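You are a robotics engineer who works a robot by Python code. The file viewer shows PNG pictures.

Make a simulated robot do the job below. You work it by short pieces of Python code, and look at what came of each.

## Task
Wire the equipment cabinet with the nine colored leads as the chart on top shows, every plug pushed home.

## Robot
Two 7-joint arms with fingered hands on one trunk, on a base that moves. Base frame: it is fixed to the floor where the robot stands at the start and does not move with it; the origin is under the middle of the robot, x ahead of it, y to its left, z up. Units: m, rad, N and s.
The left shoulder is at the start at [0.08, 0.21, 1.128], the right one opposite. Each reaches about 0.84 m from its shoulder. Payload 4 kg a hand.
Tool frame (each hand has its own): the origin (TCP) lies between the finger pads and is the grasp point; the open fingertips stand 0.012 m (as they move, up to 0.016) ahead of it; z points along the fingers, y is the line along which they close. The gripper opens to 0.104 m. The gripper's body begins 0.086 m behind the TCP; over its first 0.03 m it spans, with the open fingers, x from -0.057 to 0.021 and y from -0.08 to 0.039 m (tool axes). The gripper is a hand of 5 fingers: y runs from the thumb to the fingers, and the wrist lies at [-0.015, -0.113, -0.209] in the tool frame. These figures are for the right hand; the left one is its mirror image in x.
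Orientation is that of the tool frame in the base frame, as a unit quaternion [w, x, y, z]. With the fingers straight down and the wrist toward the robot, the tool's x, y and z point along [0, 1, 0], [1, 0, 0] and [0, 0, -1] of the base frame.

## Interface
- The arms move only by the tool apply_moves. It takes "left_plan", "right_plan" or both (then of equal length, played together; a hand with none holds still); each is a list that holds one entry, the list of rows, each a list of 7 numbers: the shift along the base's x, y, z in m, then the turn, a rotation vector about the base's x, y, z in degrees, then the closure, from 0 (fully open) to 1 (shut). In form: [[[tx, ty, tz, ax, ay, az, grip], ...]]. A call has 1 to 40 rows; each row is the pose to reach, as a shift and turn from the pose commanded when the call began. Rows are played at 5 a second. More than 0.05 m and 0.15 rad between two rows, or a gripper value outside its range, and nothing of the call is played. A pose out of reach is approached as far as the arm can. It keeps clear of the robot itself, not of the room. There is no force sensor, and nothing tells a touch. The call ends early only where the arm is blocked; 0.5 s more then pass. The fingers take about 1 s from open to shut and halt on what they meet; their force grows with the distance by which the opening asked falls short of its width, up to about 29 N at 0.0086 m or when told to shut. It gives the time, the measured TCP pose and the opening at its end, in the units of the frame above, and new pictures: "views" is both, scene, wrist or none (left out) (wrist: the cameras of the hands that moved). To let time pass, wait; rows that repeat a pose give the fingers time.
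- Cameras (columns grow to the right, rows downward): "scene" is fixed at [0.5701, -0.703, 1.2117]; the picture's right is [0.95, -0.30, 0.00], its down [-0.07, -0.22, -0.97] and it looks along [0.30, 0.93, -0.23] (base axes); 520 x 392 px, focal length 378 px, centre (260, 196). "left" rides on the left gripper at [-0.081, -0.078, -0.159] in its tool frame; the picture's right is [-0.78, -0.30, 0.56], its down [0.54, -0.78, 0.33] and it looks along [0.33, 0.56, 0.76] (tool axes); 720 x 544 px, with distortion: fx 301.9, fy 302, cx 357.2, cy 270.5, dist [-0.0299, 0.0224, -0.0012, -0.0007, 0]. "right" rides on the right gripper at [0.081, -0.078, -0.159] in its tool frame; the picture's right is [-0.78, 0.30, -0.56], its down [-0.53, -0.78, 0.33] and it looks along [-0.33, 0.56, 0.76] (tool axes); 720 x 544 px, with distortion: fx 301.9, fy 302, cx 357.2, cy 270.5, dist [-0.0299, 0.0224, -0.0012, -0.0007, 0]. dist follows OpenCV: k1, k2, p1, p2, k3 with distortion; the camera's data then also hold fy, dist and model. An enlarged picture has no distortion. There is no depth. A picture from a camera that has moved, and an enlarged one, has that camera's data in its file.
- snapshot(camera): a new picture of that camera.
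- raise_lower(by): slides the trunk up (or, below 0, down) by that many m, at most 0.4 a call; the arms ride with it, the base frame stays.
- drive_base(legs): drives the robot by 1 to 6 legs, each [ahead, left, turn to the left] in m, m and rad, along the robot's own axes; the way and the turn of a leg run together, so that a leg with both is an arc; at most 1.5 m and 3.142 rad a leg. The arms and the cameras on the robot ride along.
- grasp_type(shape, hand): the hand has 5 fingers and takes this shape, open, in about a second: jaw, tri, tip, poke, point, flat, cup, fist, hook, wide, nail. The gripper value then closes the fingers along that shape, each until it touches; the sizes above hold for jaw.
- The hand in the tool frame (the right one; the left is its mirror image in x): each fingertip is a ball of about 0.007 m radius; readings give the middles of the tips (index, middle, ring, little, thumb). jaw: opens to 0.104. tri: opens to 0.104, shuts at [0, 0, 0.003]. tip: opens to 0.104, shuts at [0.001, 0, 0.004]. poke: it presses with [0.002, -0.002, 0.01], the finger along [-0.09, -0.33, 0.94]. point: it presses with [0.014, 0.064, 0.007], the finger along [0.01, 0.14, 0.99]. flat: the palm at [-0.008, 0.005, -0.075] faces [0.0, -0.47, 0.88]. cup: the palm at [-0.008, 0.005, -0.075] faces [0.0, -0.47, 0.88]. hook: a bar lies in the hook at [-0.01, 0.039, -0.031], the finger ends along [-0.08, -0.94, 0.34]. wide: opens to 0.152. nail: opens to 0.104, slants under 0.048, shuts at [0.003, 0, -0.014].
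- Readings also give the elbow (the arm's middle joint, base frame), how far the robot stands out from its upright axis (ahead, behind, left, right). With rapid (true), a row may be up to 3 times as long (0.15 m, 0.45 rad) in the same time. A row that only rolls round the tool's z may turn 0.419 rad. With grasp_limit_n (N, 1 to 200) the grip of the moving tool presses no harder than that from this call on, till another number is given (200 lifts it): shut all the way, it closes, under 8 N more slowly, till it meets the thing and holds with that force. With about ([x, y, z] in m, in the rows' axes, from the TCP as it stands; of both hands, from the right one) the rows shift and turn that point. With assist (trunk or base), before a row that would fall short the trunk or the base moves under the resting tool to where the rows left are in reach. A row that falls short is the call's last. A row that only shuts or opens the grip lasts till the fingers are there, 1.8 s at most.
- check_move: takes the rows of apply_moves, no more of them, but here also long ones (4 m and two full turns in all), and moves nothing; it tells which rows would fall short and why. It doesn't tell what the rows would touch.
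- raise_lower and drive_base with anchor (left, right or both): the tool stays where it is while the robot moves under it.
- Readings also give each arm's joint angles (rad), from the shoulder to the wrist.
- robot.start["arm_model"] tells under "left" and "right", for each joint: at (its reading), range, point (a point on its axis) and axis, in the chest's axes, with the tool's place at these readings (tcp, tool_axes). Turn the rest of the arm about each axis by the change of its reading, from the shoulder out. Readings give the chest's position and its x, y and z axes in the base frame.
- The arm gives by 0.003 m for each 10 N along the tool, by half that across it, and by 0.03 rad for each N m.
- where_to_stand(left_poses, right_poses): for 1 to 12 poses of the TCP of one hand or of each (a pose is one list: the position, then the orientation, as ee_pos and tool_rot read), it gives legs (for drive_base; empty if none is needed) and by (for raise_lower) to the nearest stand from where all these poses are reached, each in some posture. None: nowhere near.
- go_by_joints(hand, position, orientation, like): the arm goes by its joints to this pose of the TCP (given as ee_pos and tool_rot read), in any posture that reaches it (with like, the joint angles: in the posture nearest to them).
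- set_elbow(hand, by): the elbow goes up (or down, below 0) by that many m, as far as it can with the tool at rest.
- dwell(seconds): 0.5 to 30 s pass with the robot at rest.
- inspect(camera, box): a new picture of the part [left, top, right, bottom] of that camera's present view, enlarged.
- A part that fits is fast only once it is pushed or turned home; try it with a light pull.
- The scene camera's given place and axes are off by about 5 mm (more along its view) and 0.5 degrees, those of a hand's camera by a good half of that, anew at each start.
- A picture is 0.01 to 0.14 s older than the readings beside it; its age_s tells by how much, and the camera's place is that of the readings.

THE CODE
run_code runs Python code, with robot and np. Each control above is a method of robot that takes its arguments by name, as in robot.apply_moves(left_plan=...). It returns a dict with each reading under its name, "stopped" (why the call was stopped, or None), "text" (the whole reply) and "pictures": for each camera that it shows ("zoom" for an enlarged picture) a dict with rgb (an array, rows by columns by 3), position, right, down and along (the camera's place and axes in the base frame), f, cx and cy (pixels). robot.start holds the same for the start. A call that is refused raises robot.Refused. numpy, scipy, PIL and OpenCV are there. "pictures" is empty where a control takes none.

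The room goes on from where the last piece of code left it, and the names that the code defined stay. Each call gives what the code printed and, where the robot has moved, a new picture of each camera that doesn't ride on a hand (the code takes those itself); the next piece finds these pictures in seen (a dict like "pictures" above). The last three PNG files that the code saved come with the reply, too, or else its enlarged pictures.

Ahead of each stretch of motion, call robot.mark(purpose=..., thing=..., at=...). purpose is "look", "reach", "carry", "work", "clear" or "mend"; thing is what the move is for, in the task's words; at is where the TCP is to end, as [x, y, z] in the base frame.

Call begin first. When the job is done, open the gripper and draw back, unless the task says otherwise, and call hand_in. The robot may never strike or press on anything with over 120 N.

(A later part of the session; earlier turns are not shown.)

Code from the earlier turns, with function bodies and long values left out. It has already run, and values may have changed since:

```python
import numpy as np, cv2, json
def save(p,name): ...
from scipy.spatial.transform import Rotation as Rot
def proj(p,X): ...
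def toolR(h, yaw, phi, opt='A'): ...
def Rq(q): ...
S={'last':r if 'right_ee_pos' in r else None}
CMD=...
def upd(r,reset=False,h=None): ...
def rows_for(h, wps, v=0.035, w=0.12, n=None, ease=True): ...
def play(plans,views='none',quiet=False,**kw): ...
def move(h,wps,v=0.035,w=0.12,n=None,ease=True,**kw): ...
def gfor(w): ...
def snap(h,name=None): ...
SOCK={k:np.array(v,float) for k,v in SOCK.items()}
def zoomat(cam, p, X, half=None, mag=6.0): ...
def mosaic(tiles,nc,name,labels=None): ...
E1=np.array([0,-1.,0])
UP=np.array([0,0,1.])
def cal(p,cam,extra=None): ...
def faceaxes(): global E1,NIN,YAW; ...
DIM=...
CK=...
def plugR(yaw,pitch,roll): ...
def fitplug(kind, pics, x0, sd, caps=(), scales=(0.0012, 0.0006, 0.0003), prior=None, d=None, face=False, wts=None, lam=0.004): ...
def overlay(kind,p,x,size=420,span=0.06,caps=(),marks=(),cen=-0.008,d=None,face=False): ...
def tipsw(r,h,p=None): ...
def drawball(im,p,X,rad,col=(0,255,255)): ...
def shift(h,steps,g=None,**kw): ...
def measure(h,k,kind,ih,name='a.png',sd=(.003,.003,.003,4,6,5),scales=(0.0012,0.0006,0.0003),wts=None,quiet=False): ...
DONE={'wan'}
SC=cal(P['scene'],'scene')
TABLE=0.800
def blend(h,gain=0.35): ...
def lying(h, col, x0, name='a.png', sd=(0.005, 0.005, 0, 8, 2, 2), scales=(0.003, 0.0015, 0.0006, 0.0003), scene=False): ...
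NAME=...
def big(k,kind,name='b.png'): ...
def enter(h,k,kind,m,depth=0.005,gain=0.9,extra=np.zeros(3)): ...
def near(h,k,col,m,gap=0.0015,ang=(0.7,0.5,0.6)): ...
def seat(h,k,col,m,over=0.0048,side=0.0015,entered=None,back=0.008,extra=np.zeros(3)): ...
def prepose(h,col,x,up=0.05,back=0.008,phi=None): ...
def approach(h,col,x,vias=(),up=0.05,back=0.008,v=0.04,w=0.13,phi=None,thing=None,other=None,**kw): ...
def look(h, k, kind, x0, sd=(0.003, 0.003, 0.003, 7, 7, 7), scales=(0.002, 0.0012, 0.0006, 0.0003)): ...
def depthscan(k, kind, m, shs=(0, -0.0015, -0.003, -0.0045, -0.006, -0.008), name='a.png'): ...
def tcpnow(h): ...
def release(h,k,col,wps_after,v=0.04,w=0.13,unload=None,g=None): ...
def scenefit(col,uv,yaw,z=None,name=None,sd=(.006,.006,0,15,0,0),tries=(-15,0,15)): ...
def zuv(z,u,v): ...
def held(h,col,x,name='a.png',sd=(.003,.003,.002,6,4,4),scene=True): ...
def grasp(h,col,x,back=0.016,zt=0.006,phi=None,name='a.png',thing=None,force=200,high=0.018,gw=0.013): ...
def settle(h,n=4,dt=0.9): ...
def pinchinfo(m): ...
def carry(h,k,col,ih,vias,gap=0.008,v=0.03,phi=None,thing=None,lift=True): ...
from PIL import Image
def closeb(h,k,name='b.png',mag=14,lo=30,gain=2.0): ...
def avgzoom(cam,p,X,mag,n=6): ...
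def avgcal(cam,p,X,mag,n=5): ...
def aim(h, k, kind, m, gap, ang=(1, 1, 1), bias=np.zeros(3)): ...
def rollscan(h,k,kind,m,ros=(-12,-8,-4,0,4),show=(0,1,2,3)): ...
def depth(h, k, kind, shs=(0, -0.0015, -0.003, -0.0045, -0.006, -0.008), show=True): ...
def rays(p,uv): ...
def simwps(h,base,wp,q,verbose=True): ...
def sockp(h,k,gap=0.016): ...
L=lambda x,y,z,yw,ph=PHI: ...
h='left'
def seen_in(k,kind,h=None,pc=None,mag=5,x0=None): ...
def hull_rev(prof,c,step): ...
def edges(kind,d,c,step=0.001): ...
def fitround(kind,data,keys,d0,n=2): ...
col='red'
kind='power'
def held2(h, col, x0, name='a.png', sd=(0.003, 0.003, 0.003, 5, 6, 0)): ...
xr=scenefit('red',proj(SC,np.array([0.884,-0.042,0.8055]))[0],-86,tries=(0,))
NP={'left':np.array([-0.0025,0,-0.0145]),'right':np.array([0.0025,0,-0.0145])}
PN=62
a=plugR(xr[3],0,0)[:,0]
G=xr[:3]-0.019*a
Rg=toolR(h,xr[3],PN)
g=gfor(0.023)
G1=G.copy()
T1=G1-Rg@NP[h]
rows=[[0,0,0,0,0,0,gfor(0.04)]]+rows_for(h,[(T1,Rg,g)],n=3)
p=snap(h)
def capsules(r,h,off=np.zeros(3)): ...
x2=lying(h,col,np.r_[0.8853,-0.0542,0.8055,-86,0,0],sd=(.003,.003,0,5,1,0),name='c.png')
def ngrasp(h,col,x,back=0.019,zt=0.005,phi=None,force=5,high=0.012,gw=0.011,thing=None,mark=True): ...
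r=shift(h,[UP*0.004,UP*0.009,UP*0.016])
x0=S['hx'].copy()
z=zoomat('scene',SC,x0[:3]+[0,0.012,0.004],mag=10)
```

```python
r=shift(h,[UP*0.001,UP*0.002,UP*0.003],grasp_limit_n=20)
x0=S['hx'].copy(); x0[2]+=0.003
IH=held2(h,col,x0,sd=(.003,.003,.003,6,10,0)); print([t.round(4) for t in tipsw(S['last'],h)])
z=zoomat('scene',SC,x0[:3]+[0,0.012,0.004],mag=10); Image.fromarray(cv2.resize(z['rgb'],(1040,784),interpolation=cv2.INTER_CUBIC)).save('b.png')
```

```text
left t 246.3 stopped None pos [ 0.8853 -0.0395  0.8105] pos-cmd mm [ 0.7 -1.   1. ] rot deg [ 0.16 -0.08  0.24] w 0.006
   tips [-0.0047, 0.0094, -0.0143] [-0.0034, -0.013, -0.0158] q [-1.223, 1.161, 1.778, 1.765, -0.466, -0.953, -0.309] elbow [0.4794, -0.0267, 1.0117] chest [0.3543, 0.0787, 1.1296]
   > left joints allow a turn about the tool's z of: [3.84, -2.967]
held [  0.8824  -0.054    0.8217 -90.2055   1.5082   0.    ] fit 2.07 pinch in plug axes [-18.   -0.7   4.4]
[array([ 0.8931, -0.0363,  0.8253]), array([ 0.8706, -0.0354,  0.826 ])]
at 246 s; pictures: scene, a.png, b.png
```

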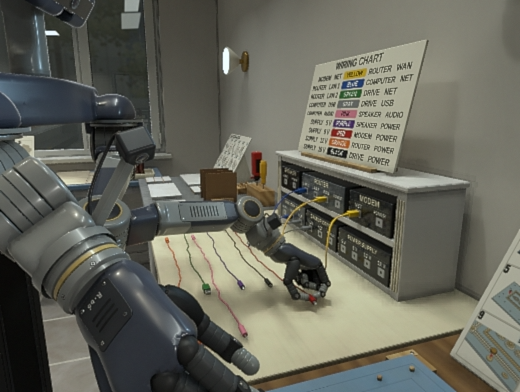

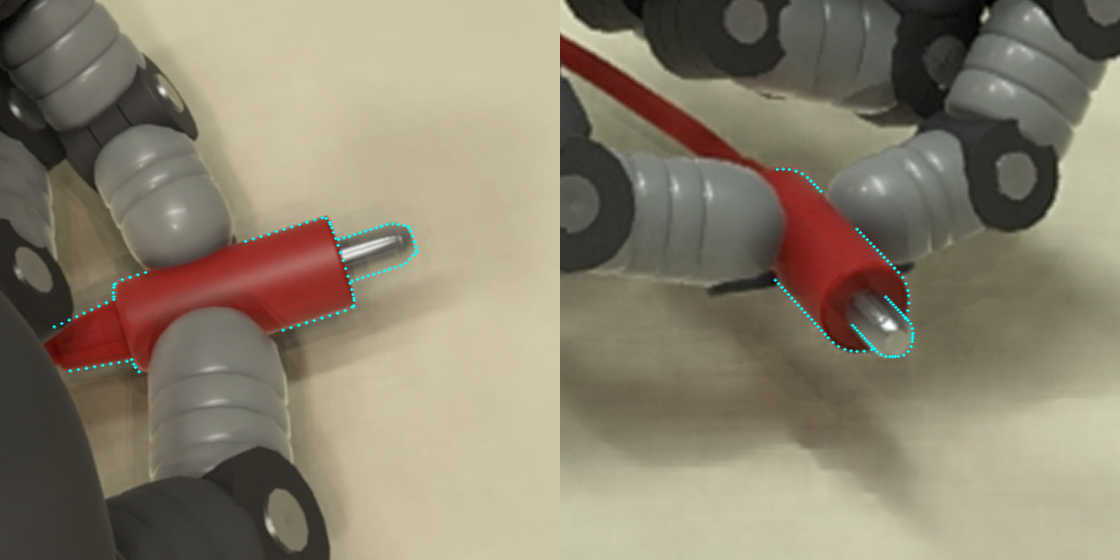

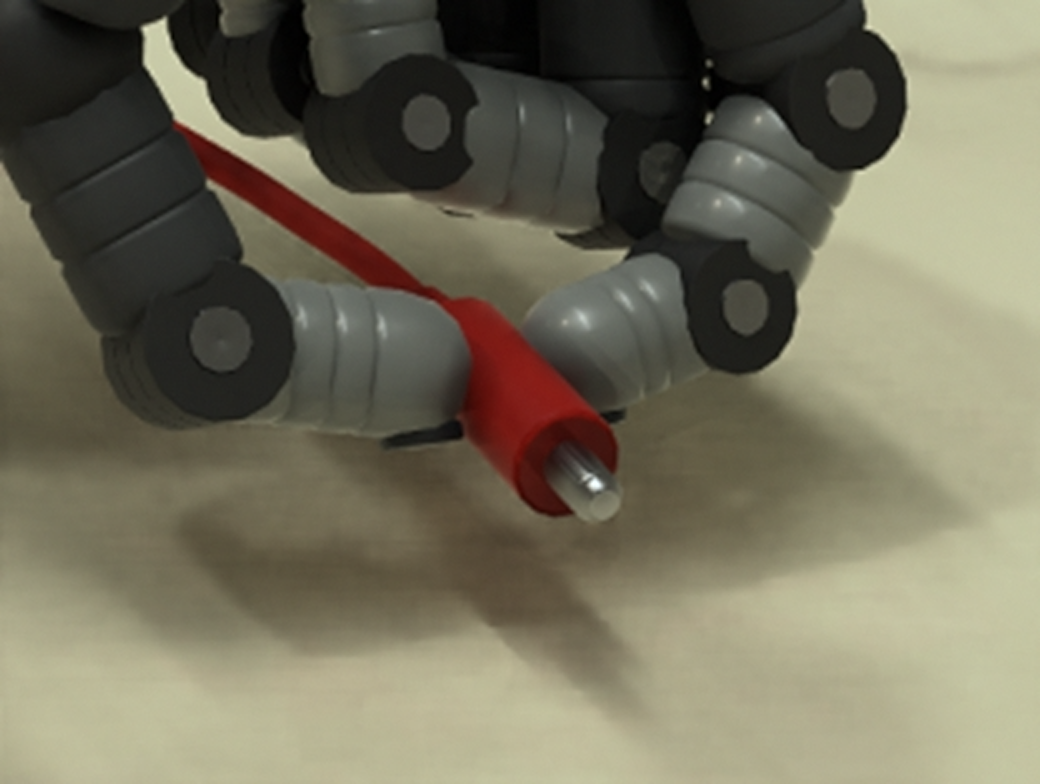

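```python
def npose(h,P,yaw,phi=None,roll=0):
    R=toolR(h,yaw,phi or PN); R=Rot.from_rotvec(plugR(yaw,0,0)[:,0]*np.radians(roll)).as_matrix()@R; return np.array(P,float)-R@NP[h],R
def ncarry(h,k,col,ih,vias,gap=0.008,v=0.03,phi=None,dyaw=0,roll=0,lift=False,meas=True,**kw):
    kind=CK[col]; S['h']=h; _,Rp=npose(h,[0,0,0],YAW+dyaw,phi,roll); a=Rp@ih[1][:,0]; Tp=SOCK[k]-NIN*gap-a*DIM[kind]['l']-Rp@ih[0]; c=CMD[h]
    wps=[npose(h,*v_)+(1,) for v_ in vias]+[(Tp,Rp,1)]
    if lift:
        c0=c['p']; c['p']=c0+UP*0.009; rows=[[0,0,0.004,0,0,0,1.],[0,0,0.009,0,0,0,1.]]+[r_[:2]+[r_[2]+0.009]+r_[3:] for r_ in rows_for(h,wps,v=v)]; c['p']=c0
    else: rows=rows_for(h,wps,v=v)
    rr=robot.check_move(**{h+'_plan':[rows]})
    if 'every row is in reach' not in rr['text']: print(rr['text']); return None
    robot.mark(purpose='carry',thing='%s lead plug to %s'%(col,NAME[k]),at=[float(a) for a in Tp])
    r=play({h:rows},**kw); blend(h); settle(h)
    if not meas: return r
    m=measure(h,k,kind,ih,sd=(.003,.003,.003,6,8,0),scales=(0.002,0.0012,0.0006,0.0003)); pinchinfo(m); camgap(h); return m
def camgap(h):
    p=cal(S['m']['p'],h); c=p['position']+S['off']; print('  camera centre %.1f mm from the face, y %.3f z %.3f'%((SOCK['wan']-c)@NIN*1e3,c[1],c[2]))
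def sview(X,mag=4,name='c.png'):
    z=zoomat('scene',SC,np.array(X,float),mag=mag); Image.fromarray(cv2.resize(z['rgb'],(1040,784),interpolation=cv2.INTER_CUBIC)).save(name)
k='9v'
m=ncarry(h,k,col,IH,[((0.90,-0.015,0.845),-62),((0.955,-0.002,0.85),-28),((1.0,0.025,0.85),-5,61),((1.022,0.075,0.849),2,61)],phi=61,gap=0.009)
save(S['m']['p'],'b.png'); sview([0.99,0.08,0.93],3.5)
```

```text
left t 250.2 stopped None pos [1.0338 0.1027 0.8335] pos-cmd mm [-1.1 -0.2  2. ] rot deg [0.06 0.15 0.03] w 0.0055
   tips [-0.0047, 0.0094, -0.0143] [-0.0033, -0.0118, -0.0153] q [-0.71, 1.306, 1.574, 0.965, -2.138, -1.14, 2.101] elbow [0.6224, -0.0106, 1.0502] chest [0.3555, 0.0777, 1.1296]
   > left joints allow a turn about the tool's z of: [1.745, -1.222]
reg 0.79 shift [ 1.2 -0.   0.2] fit 2.13 tip-socket mm: in -10.8 right 0.4 up 0.4 | shoulder in -20.1 | yaw -0.9 pitch 2.9 roll -0.0 | vs expected [ 0.2 -0.   0.8]
  pinch in plug axes [-18.1   0.4   3.5]
  camera centre 38.8 mm from the face, y 0.019 z 1.008
at 250 s; pictures: scene, a.png, b.png, c.png
```

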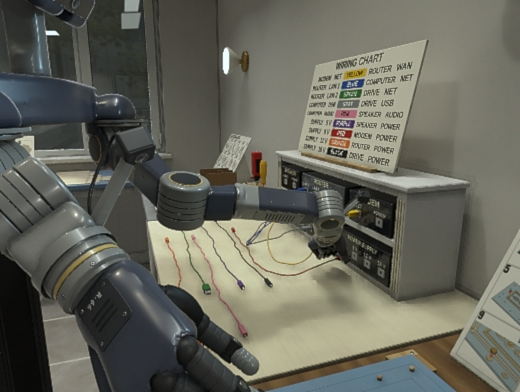

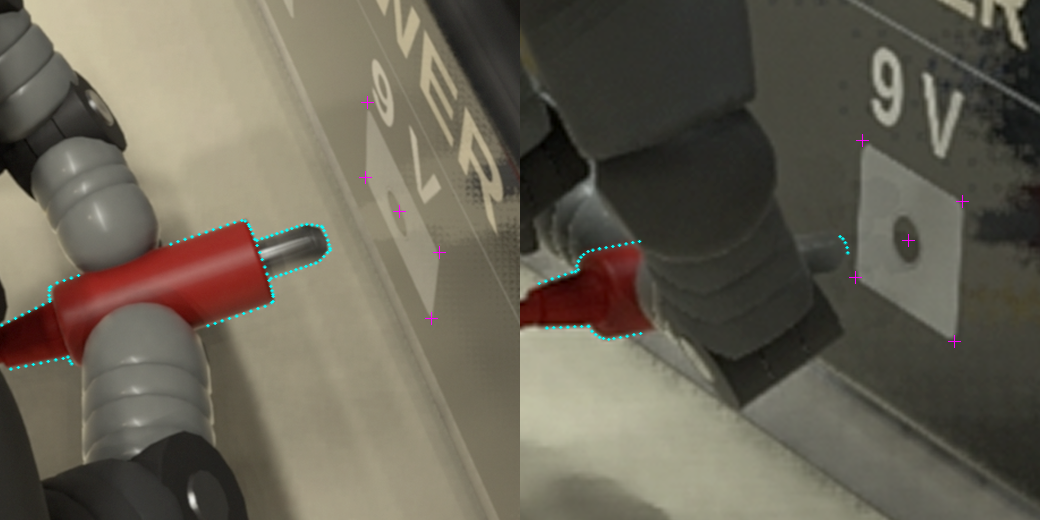

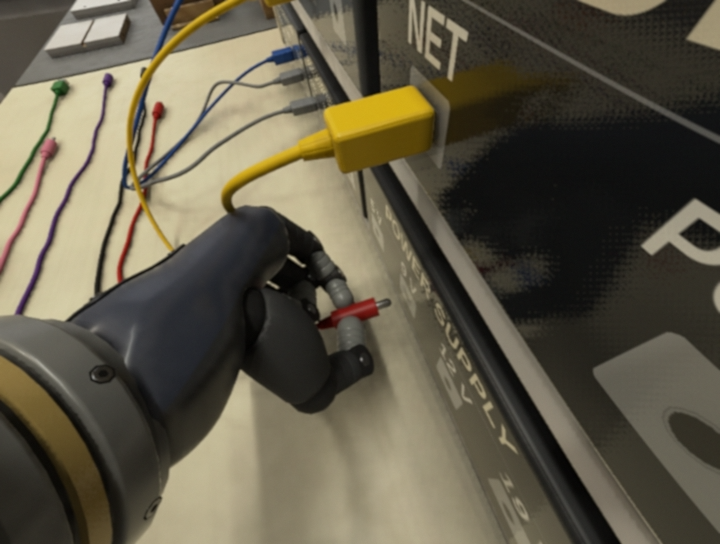

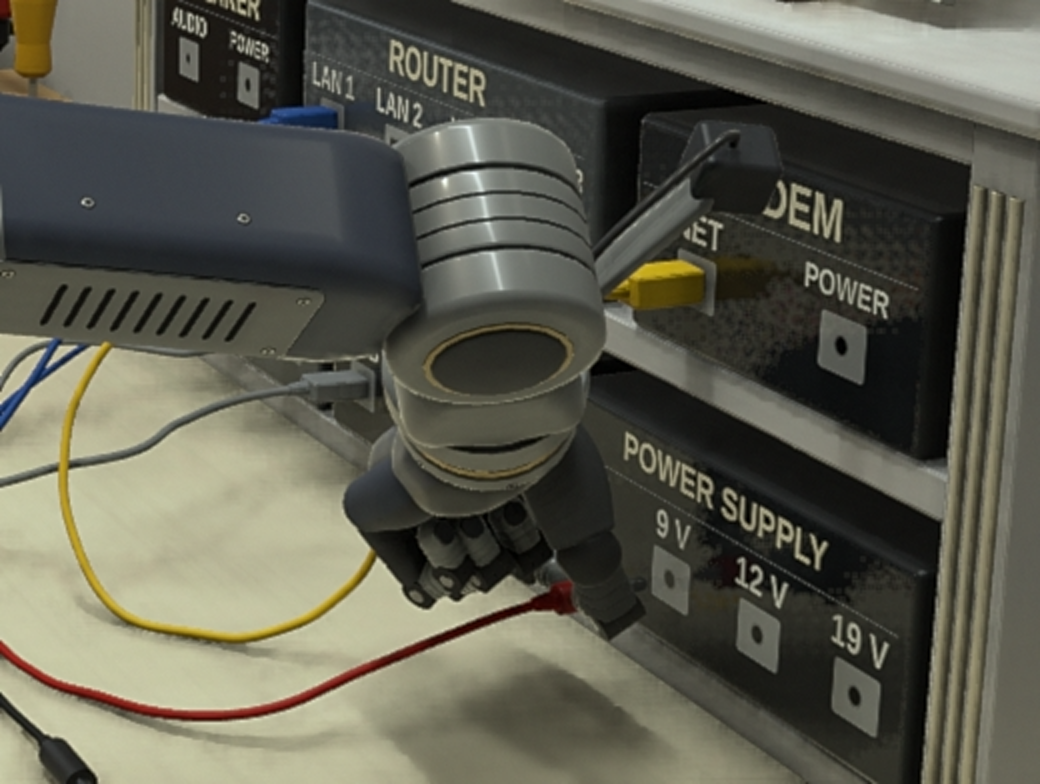

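```python
m=near(h,k,col,m,gap=0.0015,ang=(0,-0.2,0)); pinchinfo(m); camgap(h); big(k,kind)
```

```text
align dT mm [ 9.4  0.9 -0.6] turn [ 0.  -0.6 -0. ]
left t 251.6 stopped None pos [1.0437 0.103  0.8312] pos-cmd mm [-0.2 -0.7 -0.4] rot deg [-0.08  0.14  0.11] w 0.0055
   tips [-0.0047, 0.0094, -0.0143] [-0.0033, -0.0118, -0.0153] q [-0.675, 1.302, 1.559, 0.916, -2.138, -1.145, 2.121] elbow [0.6322, -0.0067, 1.05] chest [0.3554, 0.0778, 1.1296]
   > left joints allow a turn about the tool's z of: [1.745, -1.222]
reg 0.52 shift [ 0.6 -0.2 -0. ] fit 2.18 tip-socket mm: in -0.5 right 1.5 up 1.7 | shoulder in -9.8 | yaw -2.1 pitch 5.0 roll 1.5 | vs expected [ 0.3  0.2 -0.5]
  pinch in plug axes [-18.2  -0.1   4.6]
  camera centre 29.7 mm from the face, y 0.019 z 1.010
at 252 s; pictures: scene, a.png, b.png
```

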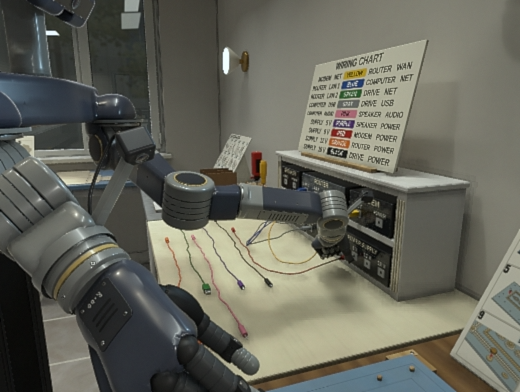

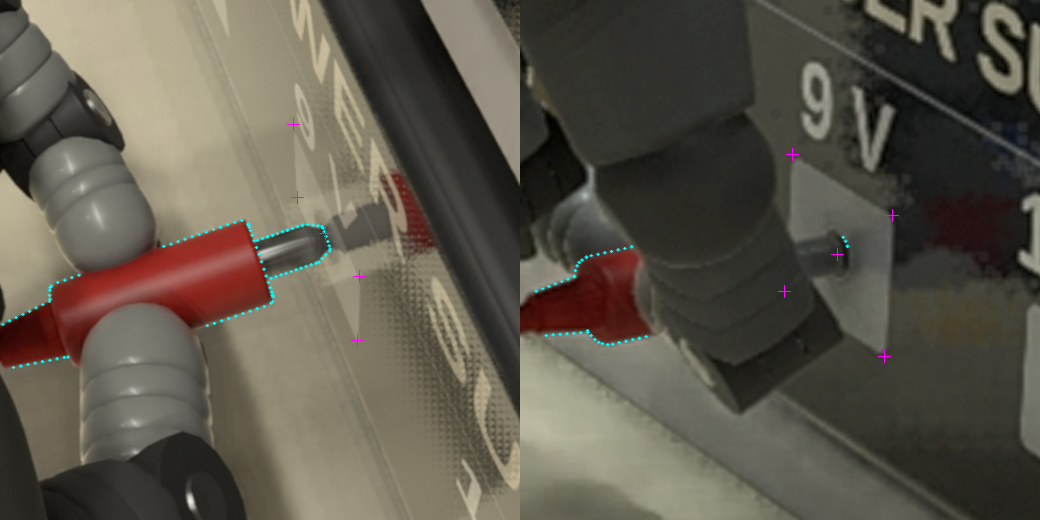

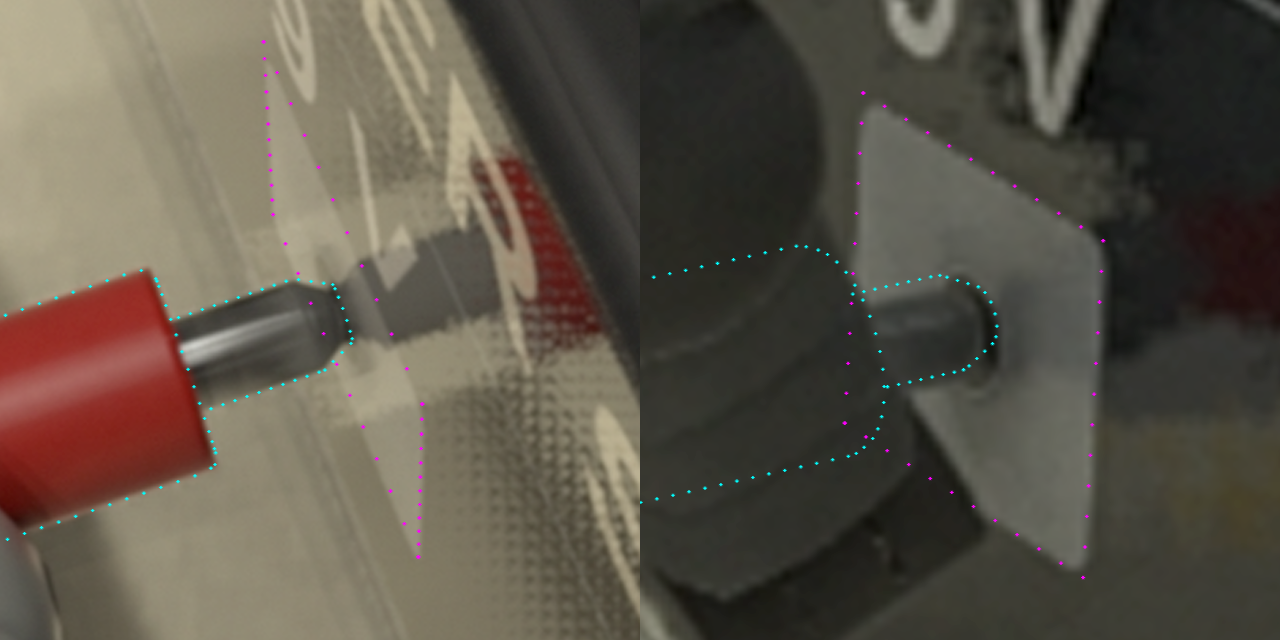

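```python
def capsules(r,h,off=np.zeros(3)):
    R=Rq(r[h+'_tool_rot']); T=np.array(r[h+'_ee_pos'])+off; f=np.array(r[h+'_fingertips']); i0,t0=f[0],f[4]; s=1 if h=='left' else -1
    if r[h+'_shape']=='nail': return [(T+R@i0,T+R@(i0+[0,0.028,-0.012]),0.0080),(T+R@t0,T+R@(t0+[0,-0.024,0.0]),0.0088),(T+R@(t0+[0,-0.022,0.0]),T+R@(t0+[0.002*s,-0.032,-0.04]),0.0100)]
    return [(T+R@i0,T+R@(i0+[0,0.018,-0.024]),0.0082),(T+R@t0,T+R@(t0+[0,-0.016,-0.026]),0.0095)]
caps=capsules(S['last'],h,S['off']); m['caps']=caps
def refit(k,kind,m,x0=None,sd=(.002,.002,.002,4,4,0),wts=None):
    x,sc=fitplug(kind,[m['zh'],m['zs']],m['x'] if x0 is None else x0,sd,m['caps'],face=True,scales=(0.0006,0.0003),lam=0.002,wts=wts); d=x[:3]+plugR(*x[3:])[:,0]*DIM[kind]['l']-SOCK[k]
    print('fit %.2f tip in %.1f right %.1f up %.1f | yaw %.1f pitch %.1f'%(sc,d@NIN*1e3,d@E1*1e3,d[2]*1e3,x[3]-YAW,x[4])); return x,d,sc
for pt in(2,3.5,5):
    x0=m['x'].copy(); x0[4]=pt; x,d,sc=refit(k,kind,m,x0)
im=overlay(kind,m['zs'],x,size=700,span=0.06,caps=caps,cen=-0.008); im2=m['zs']['rgb'].copy()
for a_,b_,r_ in caps: drawball(im2,m['zs'],a_,r_); drawball(im2,m['zs'],b_,r_)
mosaic([im,cv2.resize(im2[:,64:456],(700,700))],2,'a.png')
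```

```text
fit 2.13 tip in -0.5 right 1.5 up 1.6 | yaw -2.1 pitch 4.9
fit 2.14 tip in -0.5 right 1.5 up 1.7 | yaw -2.2 pitch 5.1
fit 2.14 tip in -0.5 right 1.5 up 1.7 | yaw -2.2 pitch 5.1
at 252 s; pictures: a.png
```

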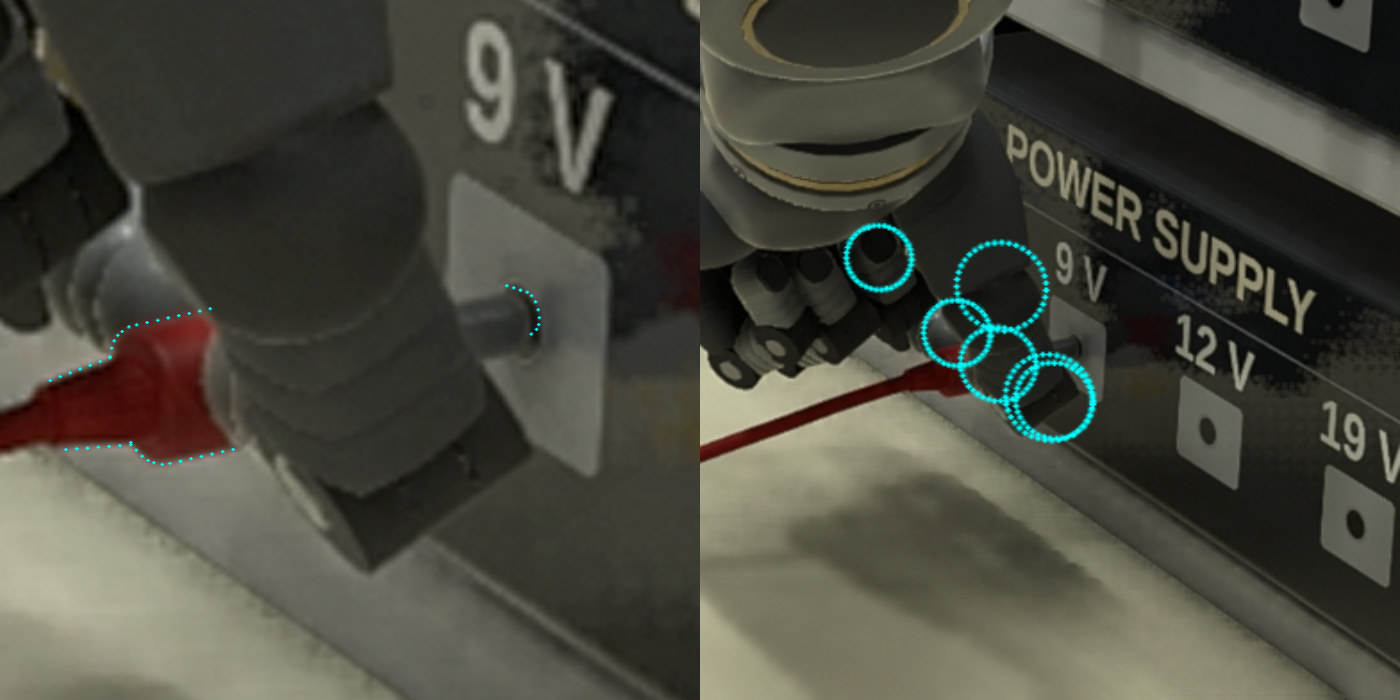

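```python
m['d']=-NIN*0.0006+E1*0.0009+UP*0.0007
m=enter(h,k,kind,m,depth=0.005,gain=1.0); pinchinfo(m); camgap(h); z=closeb(h,k,mag=8,lo=20,gain=1.6)
```

```text
left t 253.1 stopped None pos [1.0487 0.1045 0.8303] pos-cmd mm [-0.8 -0.3 -0.6] rot deg [-0.11  0.14  0.22] w 0.0045
   tips [-0.0065, 0.0093, -0.0129] [-0.0017, -0.0123, -0.0145] q [-0.654, 1.299, 1.552, 0.892, -2.138, -1.15, 2.126] elbow [0.6385, -0.0033, 1.0494] chest [0.3555, 0.077, 1.1293]
   > left joints allow a turn about the tool's z of: [1.745, -1.047]
REGISTRATION FAILED
reg 0.34 shift [ 0.6 -0.2 -0. ] fit 1.97 tip-socket mm: in 1.9 right 0.3 up 0.5 | shoulder in -7.3 | yaw -6.7 pitch 6.3 roll 1.0 | vs expected [-0.9 -0.6 -0.4]
  pinch in plug axes [-16.6  -1.2   4.3]
  camera centre 26.1 mm from the face, y 0.021 z 1.009
at 253 s; pictures: scene, a.png, b.png
```

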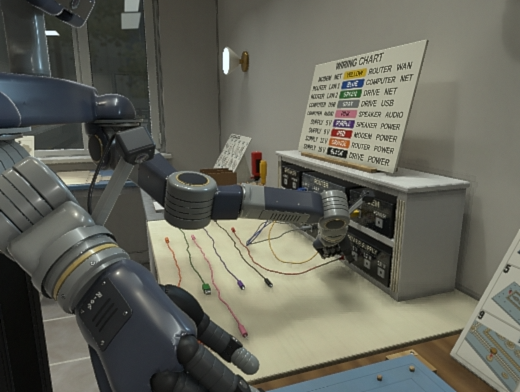

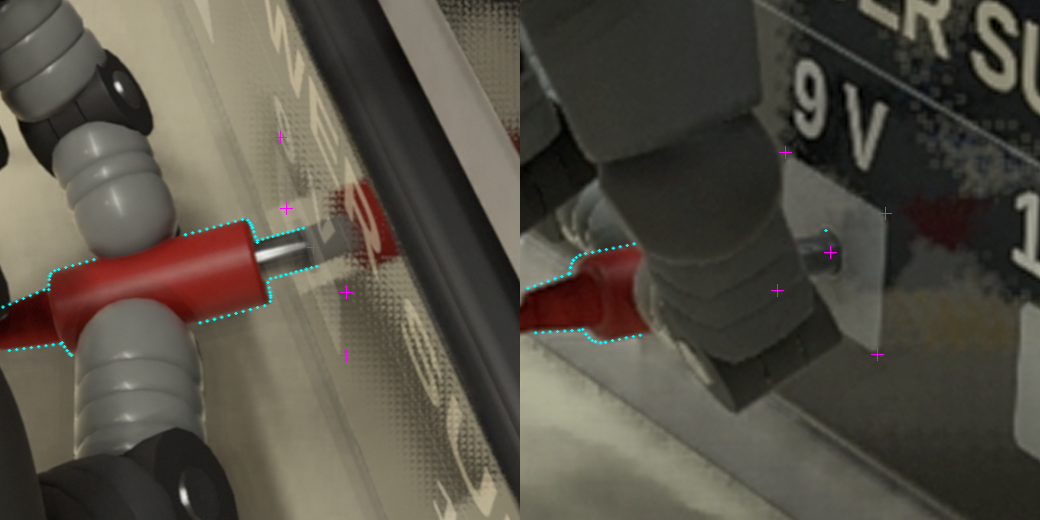

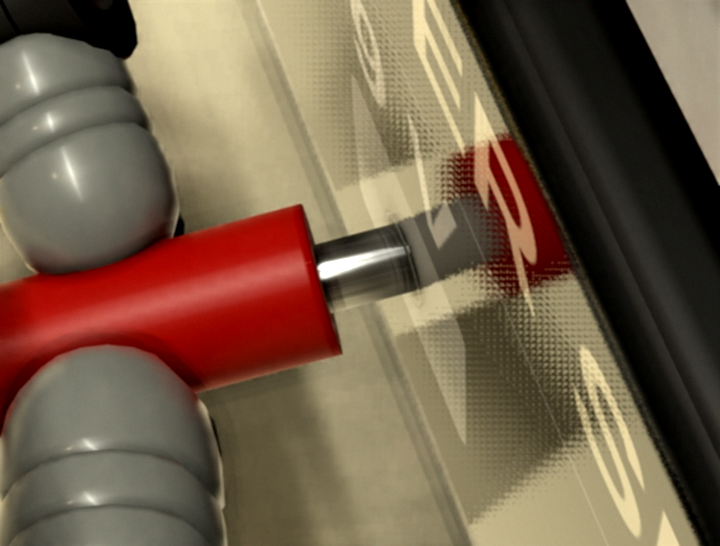

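```python
r=shift(h,[E1*0.0015+UP*0.0014,E1*0.003+UP*0.0027+NIN*0.0005,E1*0.0034+UP*0.003+NIN*0.002]); settle(h)
def meas2(h,k,kind,m):
    m=measure(h,k,kind,m['ih'],sd=(.003,.003,.003,7,7,0),scales=(0.0016,0.001,0.0006,0.0003)); pinchinfo(m); camgap(h); closeb(h,k,mag=8,lo=20,gain=1.6); return m
m=meas2(h,k,kind,m)
```

```text
left t 254.1 stopped None pos [1.0496 0.103  0.8322] pos-cmd mm [-2.   1.5 -1.7] rot deg [0.04 0.5  0.5 ] w 0.0042
   tips [-0.005, 0.0092, -0.013] [-0.0024, -0.0112, -0.0153] q [-0.646, 1.302, 1.545, 0.873, -2.14, -1.166, 2.133] elbow [0.6407, -0.0036, 1.0509] chest [0.3553, 0.0771, 1.1292]
   > left joints allow a turn about the tool's z of: [1.745, -1.047]
REGISTRATION FAILED
reg 0.38 shift [ 0.6 -0.2 -0. ] fit 2.14 tip-socket mm: in 3.5 right -0.1 up 0.4 | shoulder in -5.8 | yaw -2.1 pitch 4.3 roll 1.0 | vs expected [-0.4  1.2 -0.3]
  pinch in plug axes [-16.9  -0.7   4.3]
  camera centre 23.5 mm from the face, y 0.020 z 1.010
at 254 s; pictures: scene, a.png, b.png
```

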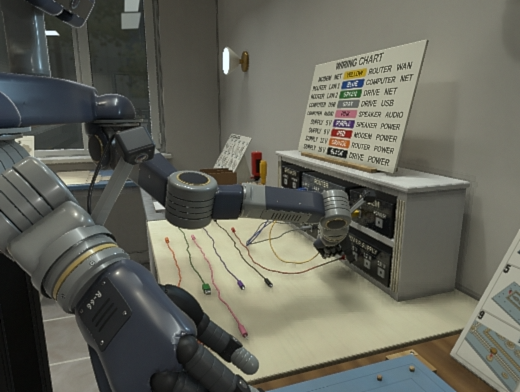

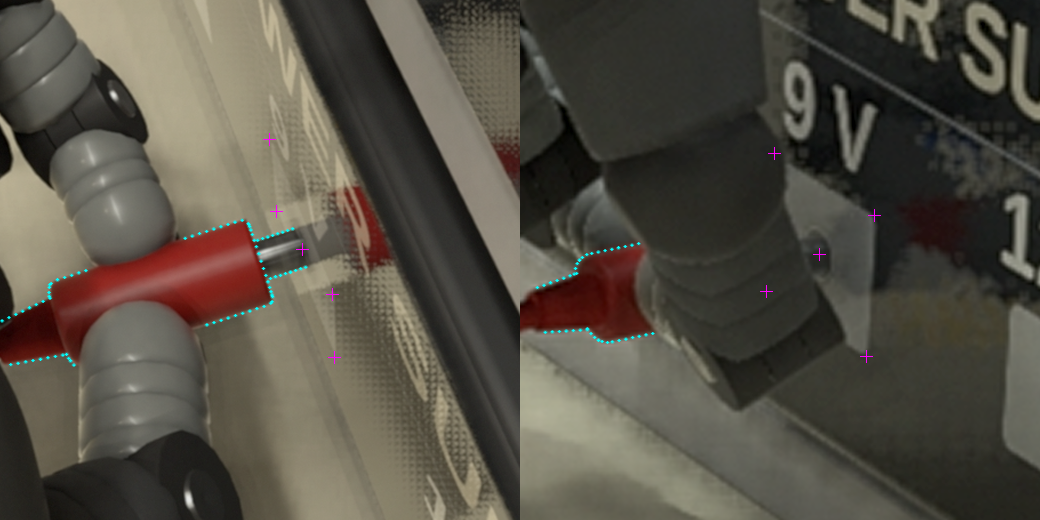

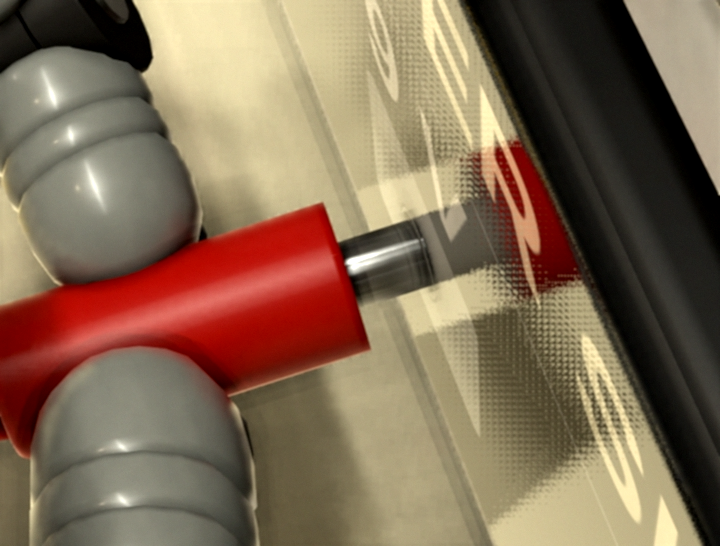

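```python
def nudge(h,steps,g=None,**kw):
    # steps: (in, right, up in mm, tip-back in degrees) from the commanded pose, turning about the pinch
    c=CMD[h]; off=c['R']@(NP[h] if S['last'][h+'_shape']=='nail' else np.array([0,0,0.003])); rows=[]
    for s in steps:
        rv=E1*(s[3] if len(s)>3 else 0); dR=Rot.from_rotvec(np.radians(rv)).as_matrix()
        t=(NIN*s[0]+E1*s[1]+UP*s[2])*1e-3+off-dR@off; rows.append([float(a) for a in list(t)+list(rv)+[s[4] if len(s)>4 else (c['g'] if g is None else g)]])
    r=play({h:rows},**kw); settle(h); return r
print(Rot.from_rotvec(E1*0.1).as_matrix()@NIN)
r=nudge(h,[(1.5,0.5,0.9,1),(3.5,1.0,1.6,2),(5.5,1.4,2.0,2.8),(7.5,1.7,2.2,3.2)])
m=meas2(h,k,kind,m)
```

```text
[0.9941 0.043  0.0998]
left t 255.3 stopped None pos [1.0561 0.1032 0.8357] pos-cmd mm [-3.9  3.  -0.7] rot deg [0.01 0.22 0.75] w 0.0044
   tips [-0.005, 0.0101, -0.0116] [-0.0003, -0.0099, -0.0159] q [-0.649, 1.281, 1.518, 0.871, -2.138, -1.141, 2.185] elbow [0.6362, -0.0023, 1.0393] chest [0.3543, 0.0777, 1.13]
   > left joints allow a turn about the tool's z of: [1.745, -1.047]
reg 0.41 shift [0.4 0.3 0.2] fit 1.97 tip-socket mm: in 6.3 right 0.9 up 1.4 | shoulder in -2.9 | yaw -4.4 pitch 0.3 roll 1.2 | vs expected [-3.8 -0.1 -2.5]
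  pinch in plug axes [-14.2  -0.3   3.6]
  camera centre 26.2 mm from the face, y 0.018 z 1.012
at 256 s; pictures: scene, a.png, b.png
```

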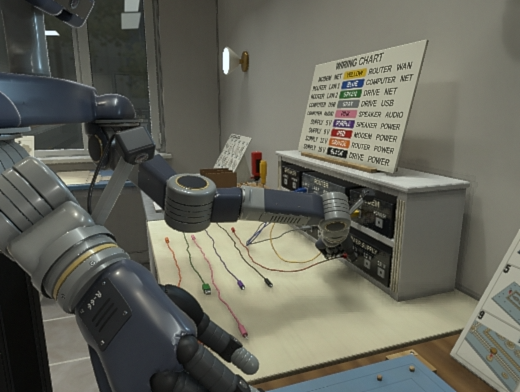

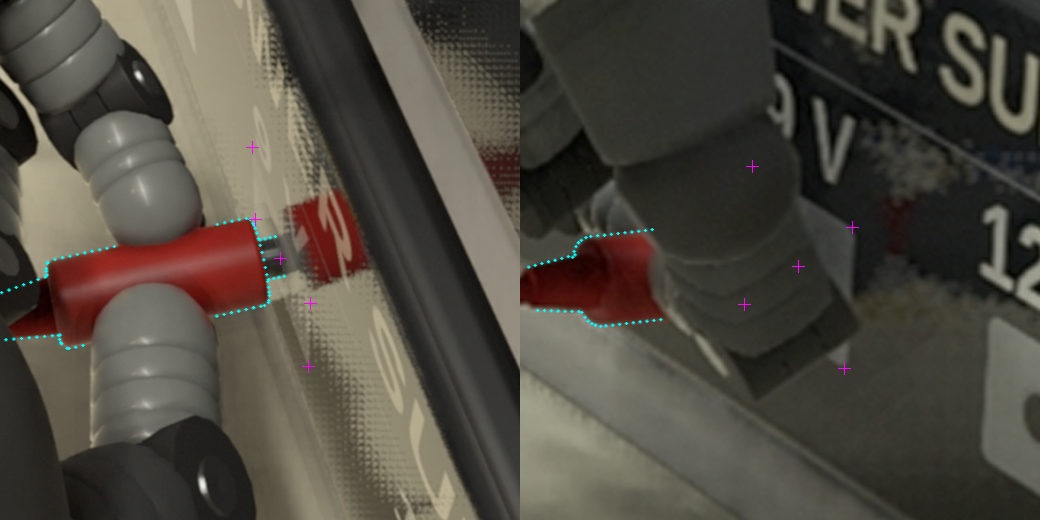

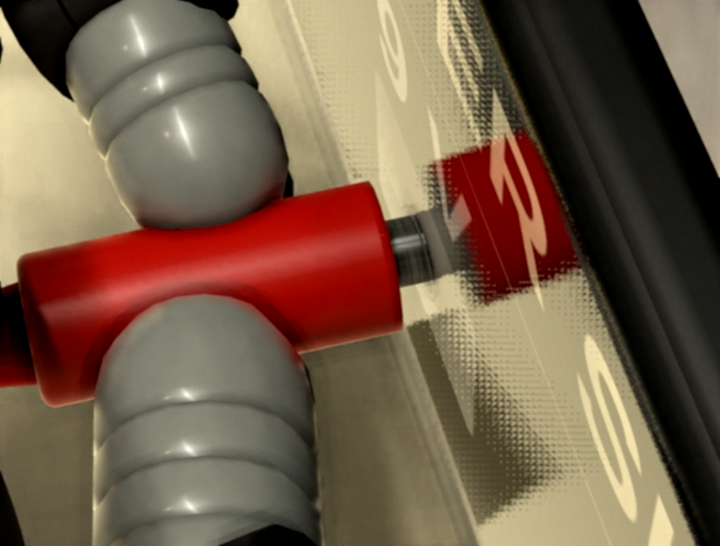

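```python
r=nudge(h,[(0,1.5,0),(1.2,2.5,0),(2.8,3.0,0.1),(4.2,3.3,0.2)])
m=meas2(h,k,kind,m)
```

```text
left t 256.5 stopped None pos [1.0599 0.1011 0.8345] pos-cmd mm [-4.4  4.1 -2.1] rot deg [0.2  0.37 0.93] w 0.0044
   tips [-0.0041, 0.01, -0.0118] [-0.0003, -0.0099, -0.0159] q [-0.632, 1.283, 1.51, 0.84, -2.14, -1.155, 2.197] elbow [0.6433, 0.0009, 1.0423] chest [0.3542, 0.0782, 1.13]
   > left joints allow a turn about the tool's z of: [1.745, -1.047]
REGISTRATION FAILED
reg 0.28 shift [0.4 0.3 0.2] fit 1.80 tip-socket mm: in 10.6 right -0.6 up -0.2 | shoulder in 1.3 | yaw -2.9 pitch -1.4 roll 1.3 | vs expected [ 0.   1.3 -1.5]
  pinch in plug axes [-14.8  -1.2   4.5]
  camera centre 21.7 mm from the face, y 0.018 z 1.012
at 256 s; pictures: scene, a.png, b.png
```

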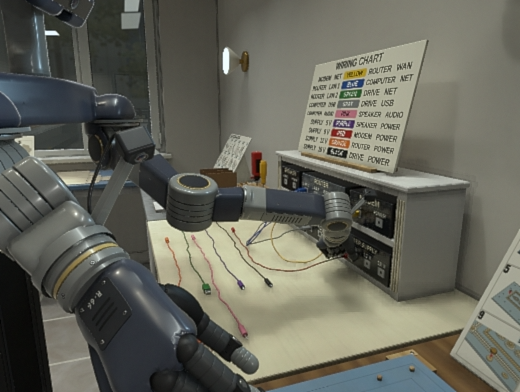

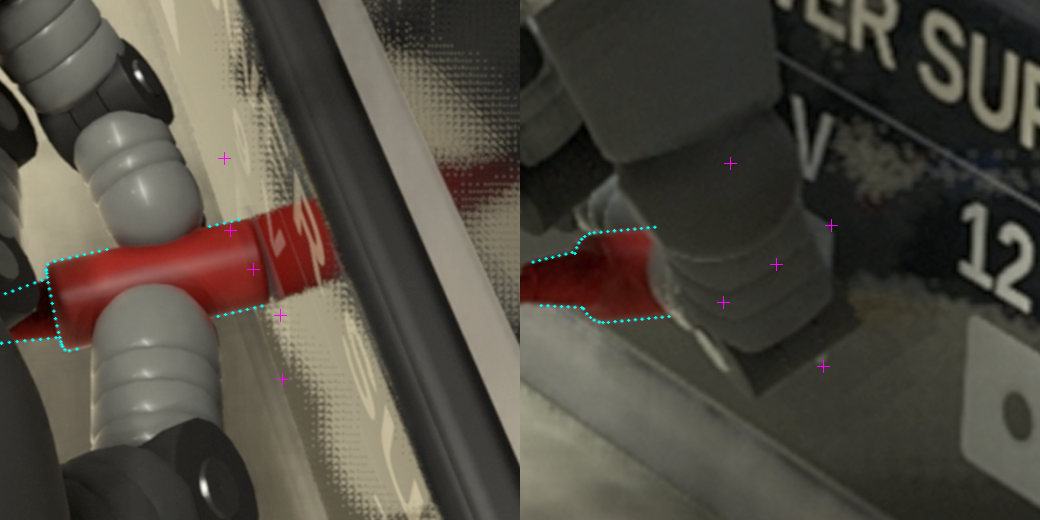

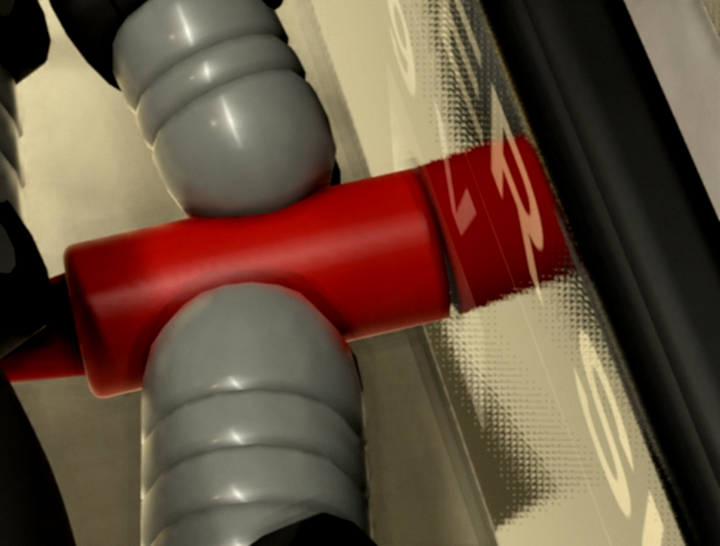

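```python
r=nudge(h,[(0.3,1.4,0),(0.6,1.6,0),(-2.5,-0.2,-0.4),(-5,-2.2,-0.9),(-7.3,-3.6,-1.2)])
m=meas2(h,k,kind,m)
xk=scenefit('black',proj(SC,np.array([0.83,0.095,0.8055]))[0],-88); Image.fromarray(S['ov']).save('c.png')
```

```text
left t 257.7 stopped None pos [1.0581 0.1019 0.835 ] pos-cmd mm [ 1.2  1.6 -0.4] rot deg [ 0.01 -0.11  0.39] w 0.0041
   tips [-0.0041, 0.01, -0.0118] [-0.0007, -0.0098, -0.0155] q [-0.656, 1.293, 1.539, 0.881, -2.159, -1.124, 2.185] elbow [0.6364, -0.0012, 1.0448] chest [0.3564, 0.0766, 1.1283]
   > left joints allow a turn about the tool's z of: [1.745, -1.047]
REGISTRATION FAILED
reg 0.34 shift [0.4 0.3 0.2] fit 1.86 tip-socket mm: in 9.3 right 0.1 up -0.3 | shoulder in -0.0 | yaw -0.9 pitch -1.6 roll 1.2 | vs expected [ 1.1 -0.1  0.4]
  pinch in plug axes [-15.7  -0.4   3.9]
  camera centre 25.7 mm from the face, y 0.018 z 1.012
black [  0.8298   0.0787   0.8054 -87.1981   0.       0.    ] 1.09
at 258 s; pictures: scene, a.png, b.png, c.png
```

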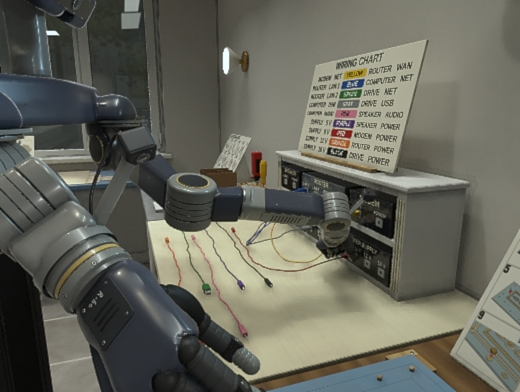

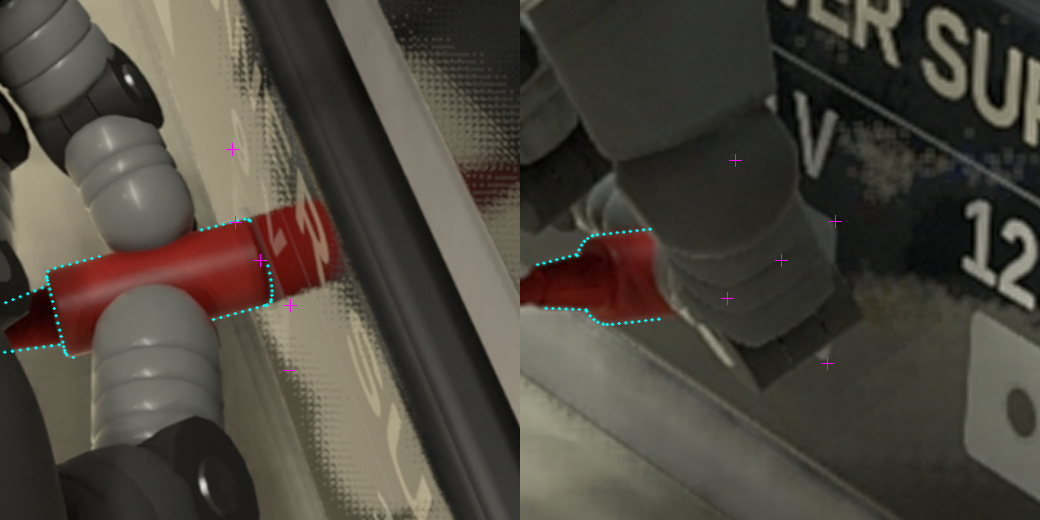

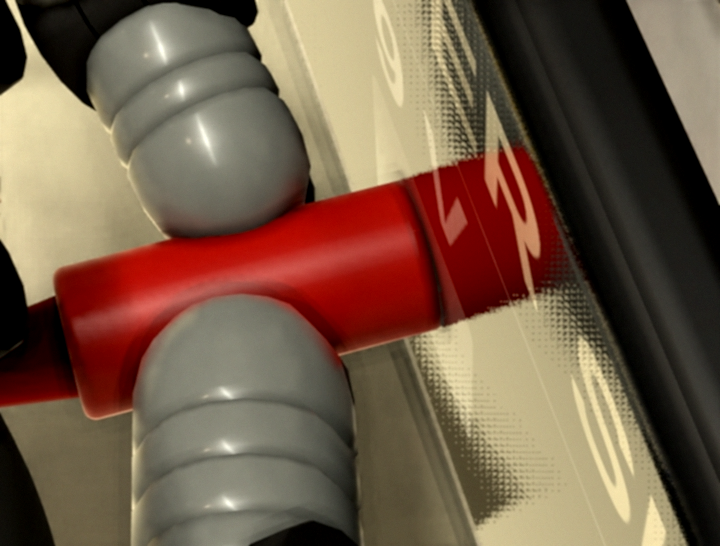

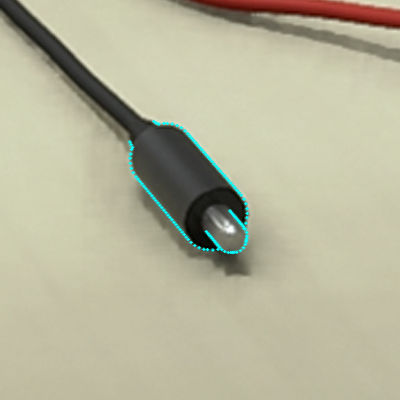

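```python
def pinchpos(h):
    c=CMD[h]; return c['p']+c['R']@(NP[h] if S['last'][h+'_shape']=='nail' else np.array([0,0,0.003]))
def nrelease(h,k,col,after,unload=(2,0,0),gw=0.011,v=0.035,first=((-12,0,6),(-32,0,24))):
    kind=CK[col]; c=CMD[h]; g=gfor(DIM[kind]['W']+gw); mm=lambda s:(NIN*s[0]+E1*s[1]+UP*s[2])*1e-3; u=mm(unload); c0=dict(c); c['p']=c['p']+u; c['g']=g; T=c['p']
    wps=[(T+mm(s),c['R'],g) for s in first]+[npose(h,*a)+(g,) for a in after]
    rows=rows_for(h,wps,v=v,w=0.13); c.update(c0)
    rows=[list(u)+[0,0,0,g],list(u)+[0,0,0,g]]+[list(np.array(r_[:3])+u)+r_[3:] for r_ in rows]; rows=[[float(a) for a in r_] for r_ in rows]
    rr=robot.check_move(**{h+'_plan':[rows]})
    if 'every row is in reach' not in rr['text']: print(rr['text']); return None
    robot.mark(purpose='clear',thing='%s lead plug in %s'%(col,NAME[k]),at=[float(a) for a in wps[-1][0]])
    r=play({h:rows}); blend(h,0.6); DONE.add(k); return r
def napproach(h,col,x,vias=(),up=0.028,back=0.02,side=0.007,phi=None,gw=0.011,v=0.04,**kw):
    g=gfor(DIM[CK[col]]['W']+gw); a=plugR(x[3],0,0)[:,0]; G=x[:3]-back*a; Rg=toolR(h,x[3],phi or PN); P=G-Rg[:,1]*side; P[2]=TABLE+up
    wps=[npose(h,*v_)+(g,) for v_ in vias]+[npose(h,P,x[3],phi)+(g,)]; rows=rows_for(h,wps,v=v,w=0.13); rr=robot.check_move(**{h+'_plan':[rows]})
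    if 'every row is in reach' not in rr['text']: print(rr['text']); return None
    robot.mark(purpose='reach',thing=col+' lead plug',at=[float(a_) for a_ in G-Rg@NP[h]])
    r=play({h:rows}); return lying(h,col,x,sd=(.004,.004,0,6,1.5,0),**kw)
r=nrelease(h,k,col,[((0.96,0.07,0.895),-12,60)],unload=(2,-1,0))
col='black'; PN=60
x1=napproach(h,col,xk,vias=[((0.87,0.07,0.89),-58)])
sview([0.87,0.12,0.83],3.5); save(S['ly']['p'],'b.png')
```

```text
left t 259.5 stopped None pos [0.964  0.0683 0.8804] pos-cmd mm [-1.  -0.6 -0.8] rot deg [0.12 0.04 0.03] w 0.0239
   tips [-0.0036, 0.0188, -0.0149] [-0.0012, -0.0195, -0.0152] q [-1.068, 1.395, 1.637, 1.435, -2.056, -0.939, 1.754] elbow [0.5239, -0.0448, 1.0785] chest [0.3538, 0.078, 1.1299]
   > left joints allow a turn about the tool's z of: [0.698, -1.92]
left t 263.7 stopped None pos [0.8248 0.0924 0.8134] pos-cmd mm [ 2.7 -0.9 -0.2] rot deg [0.08 0.05 0.2 ] w 0.0239
   tips [-0.0036, 0.0188, -0.0149] [-0.0012, -0.0195, -0.0152] q [-0.981, -0.19, 1.007, 2.145, 0.272, -1.234, 0.649] elbow [0.4682, 0.3127, 0.8367] chest [0.3545, 0.0786, 1.1282]
   > left joints allow a turn about the tool's z of: [1.92, -3.84]
black lying [  0.828    0.0792   0.8054 -90.7763   0.22     0.    ] fit 0.83 moved [-1.8  0.4  0. ]
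at 264 s; pictures: scene, a.png, c.png, b.png
```

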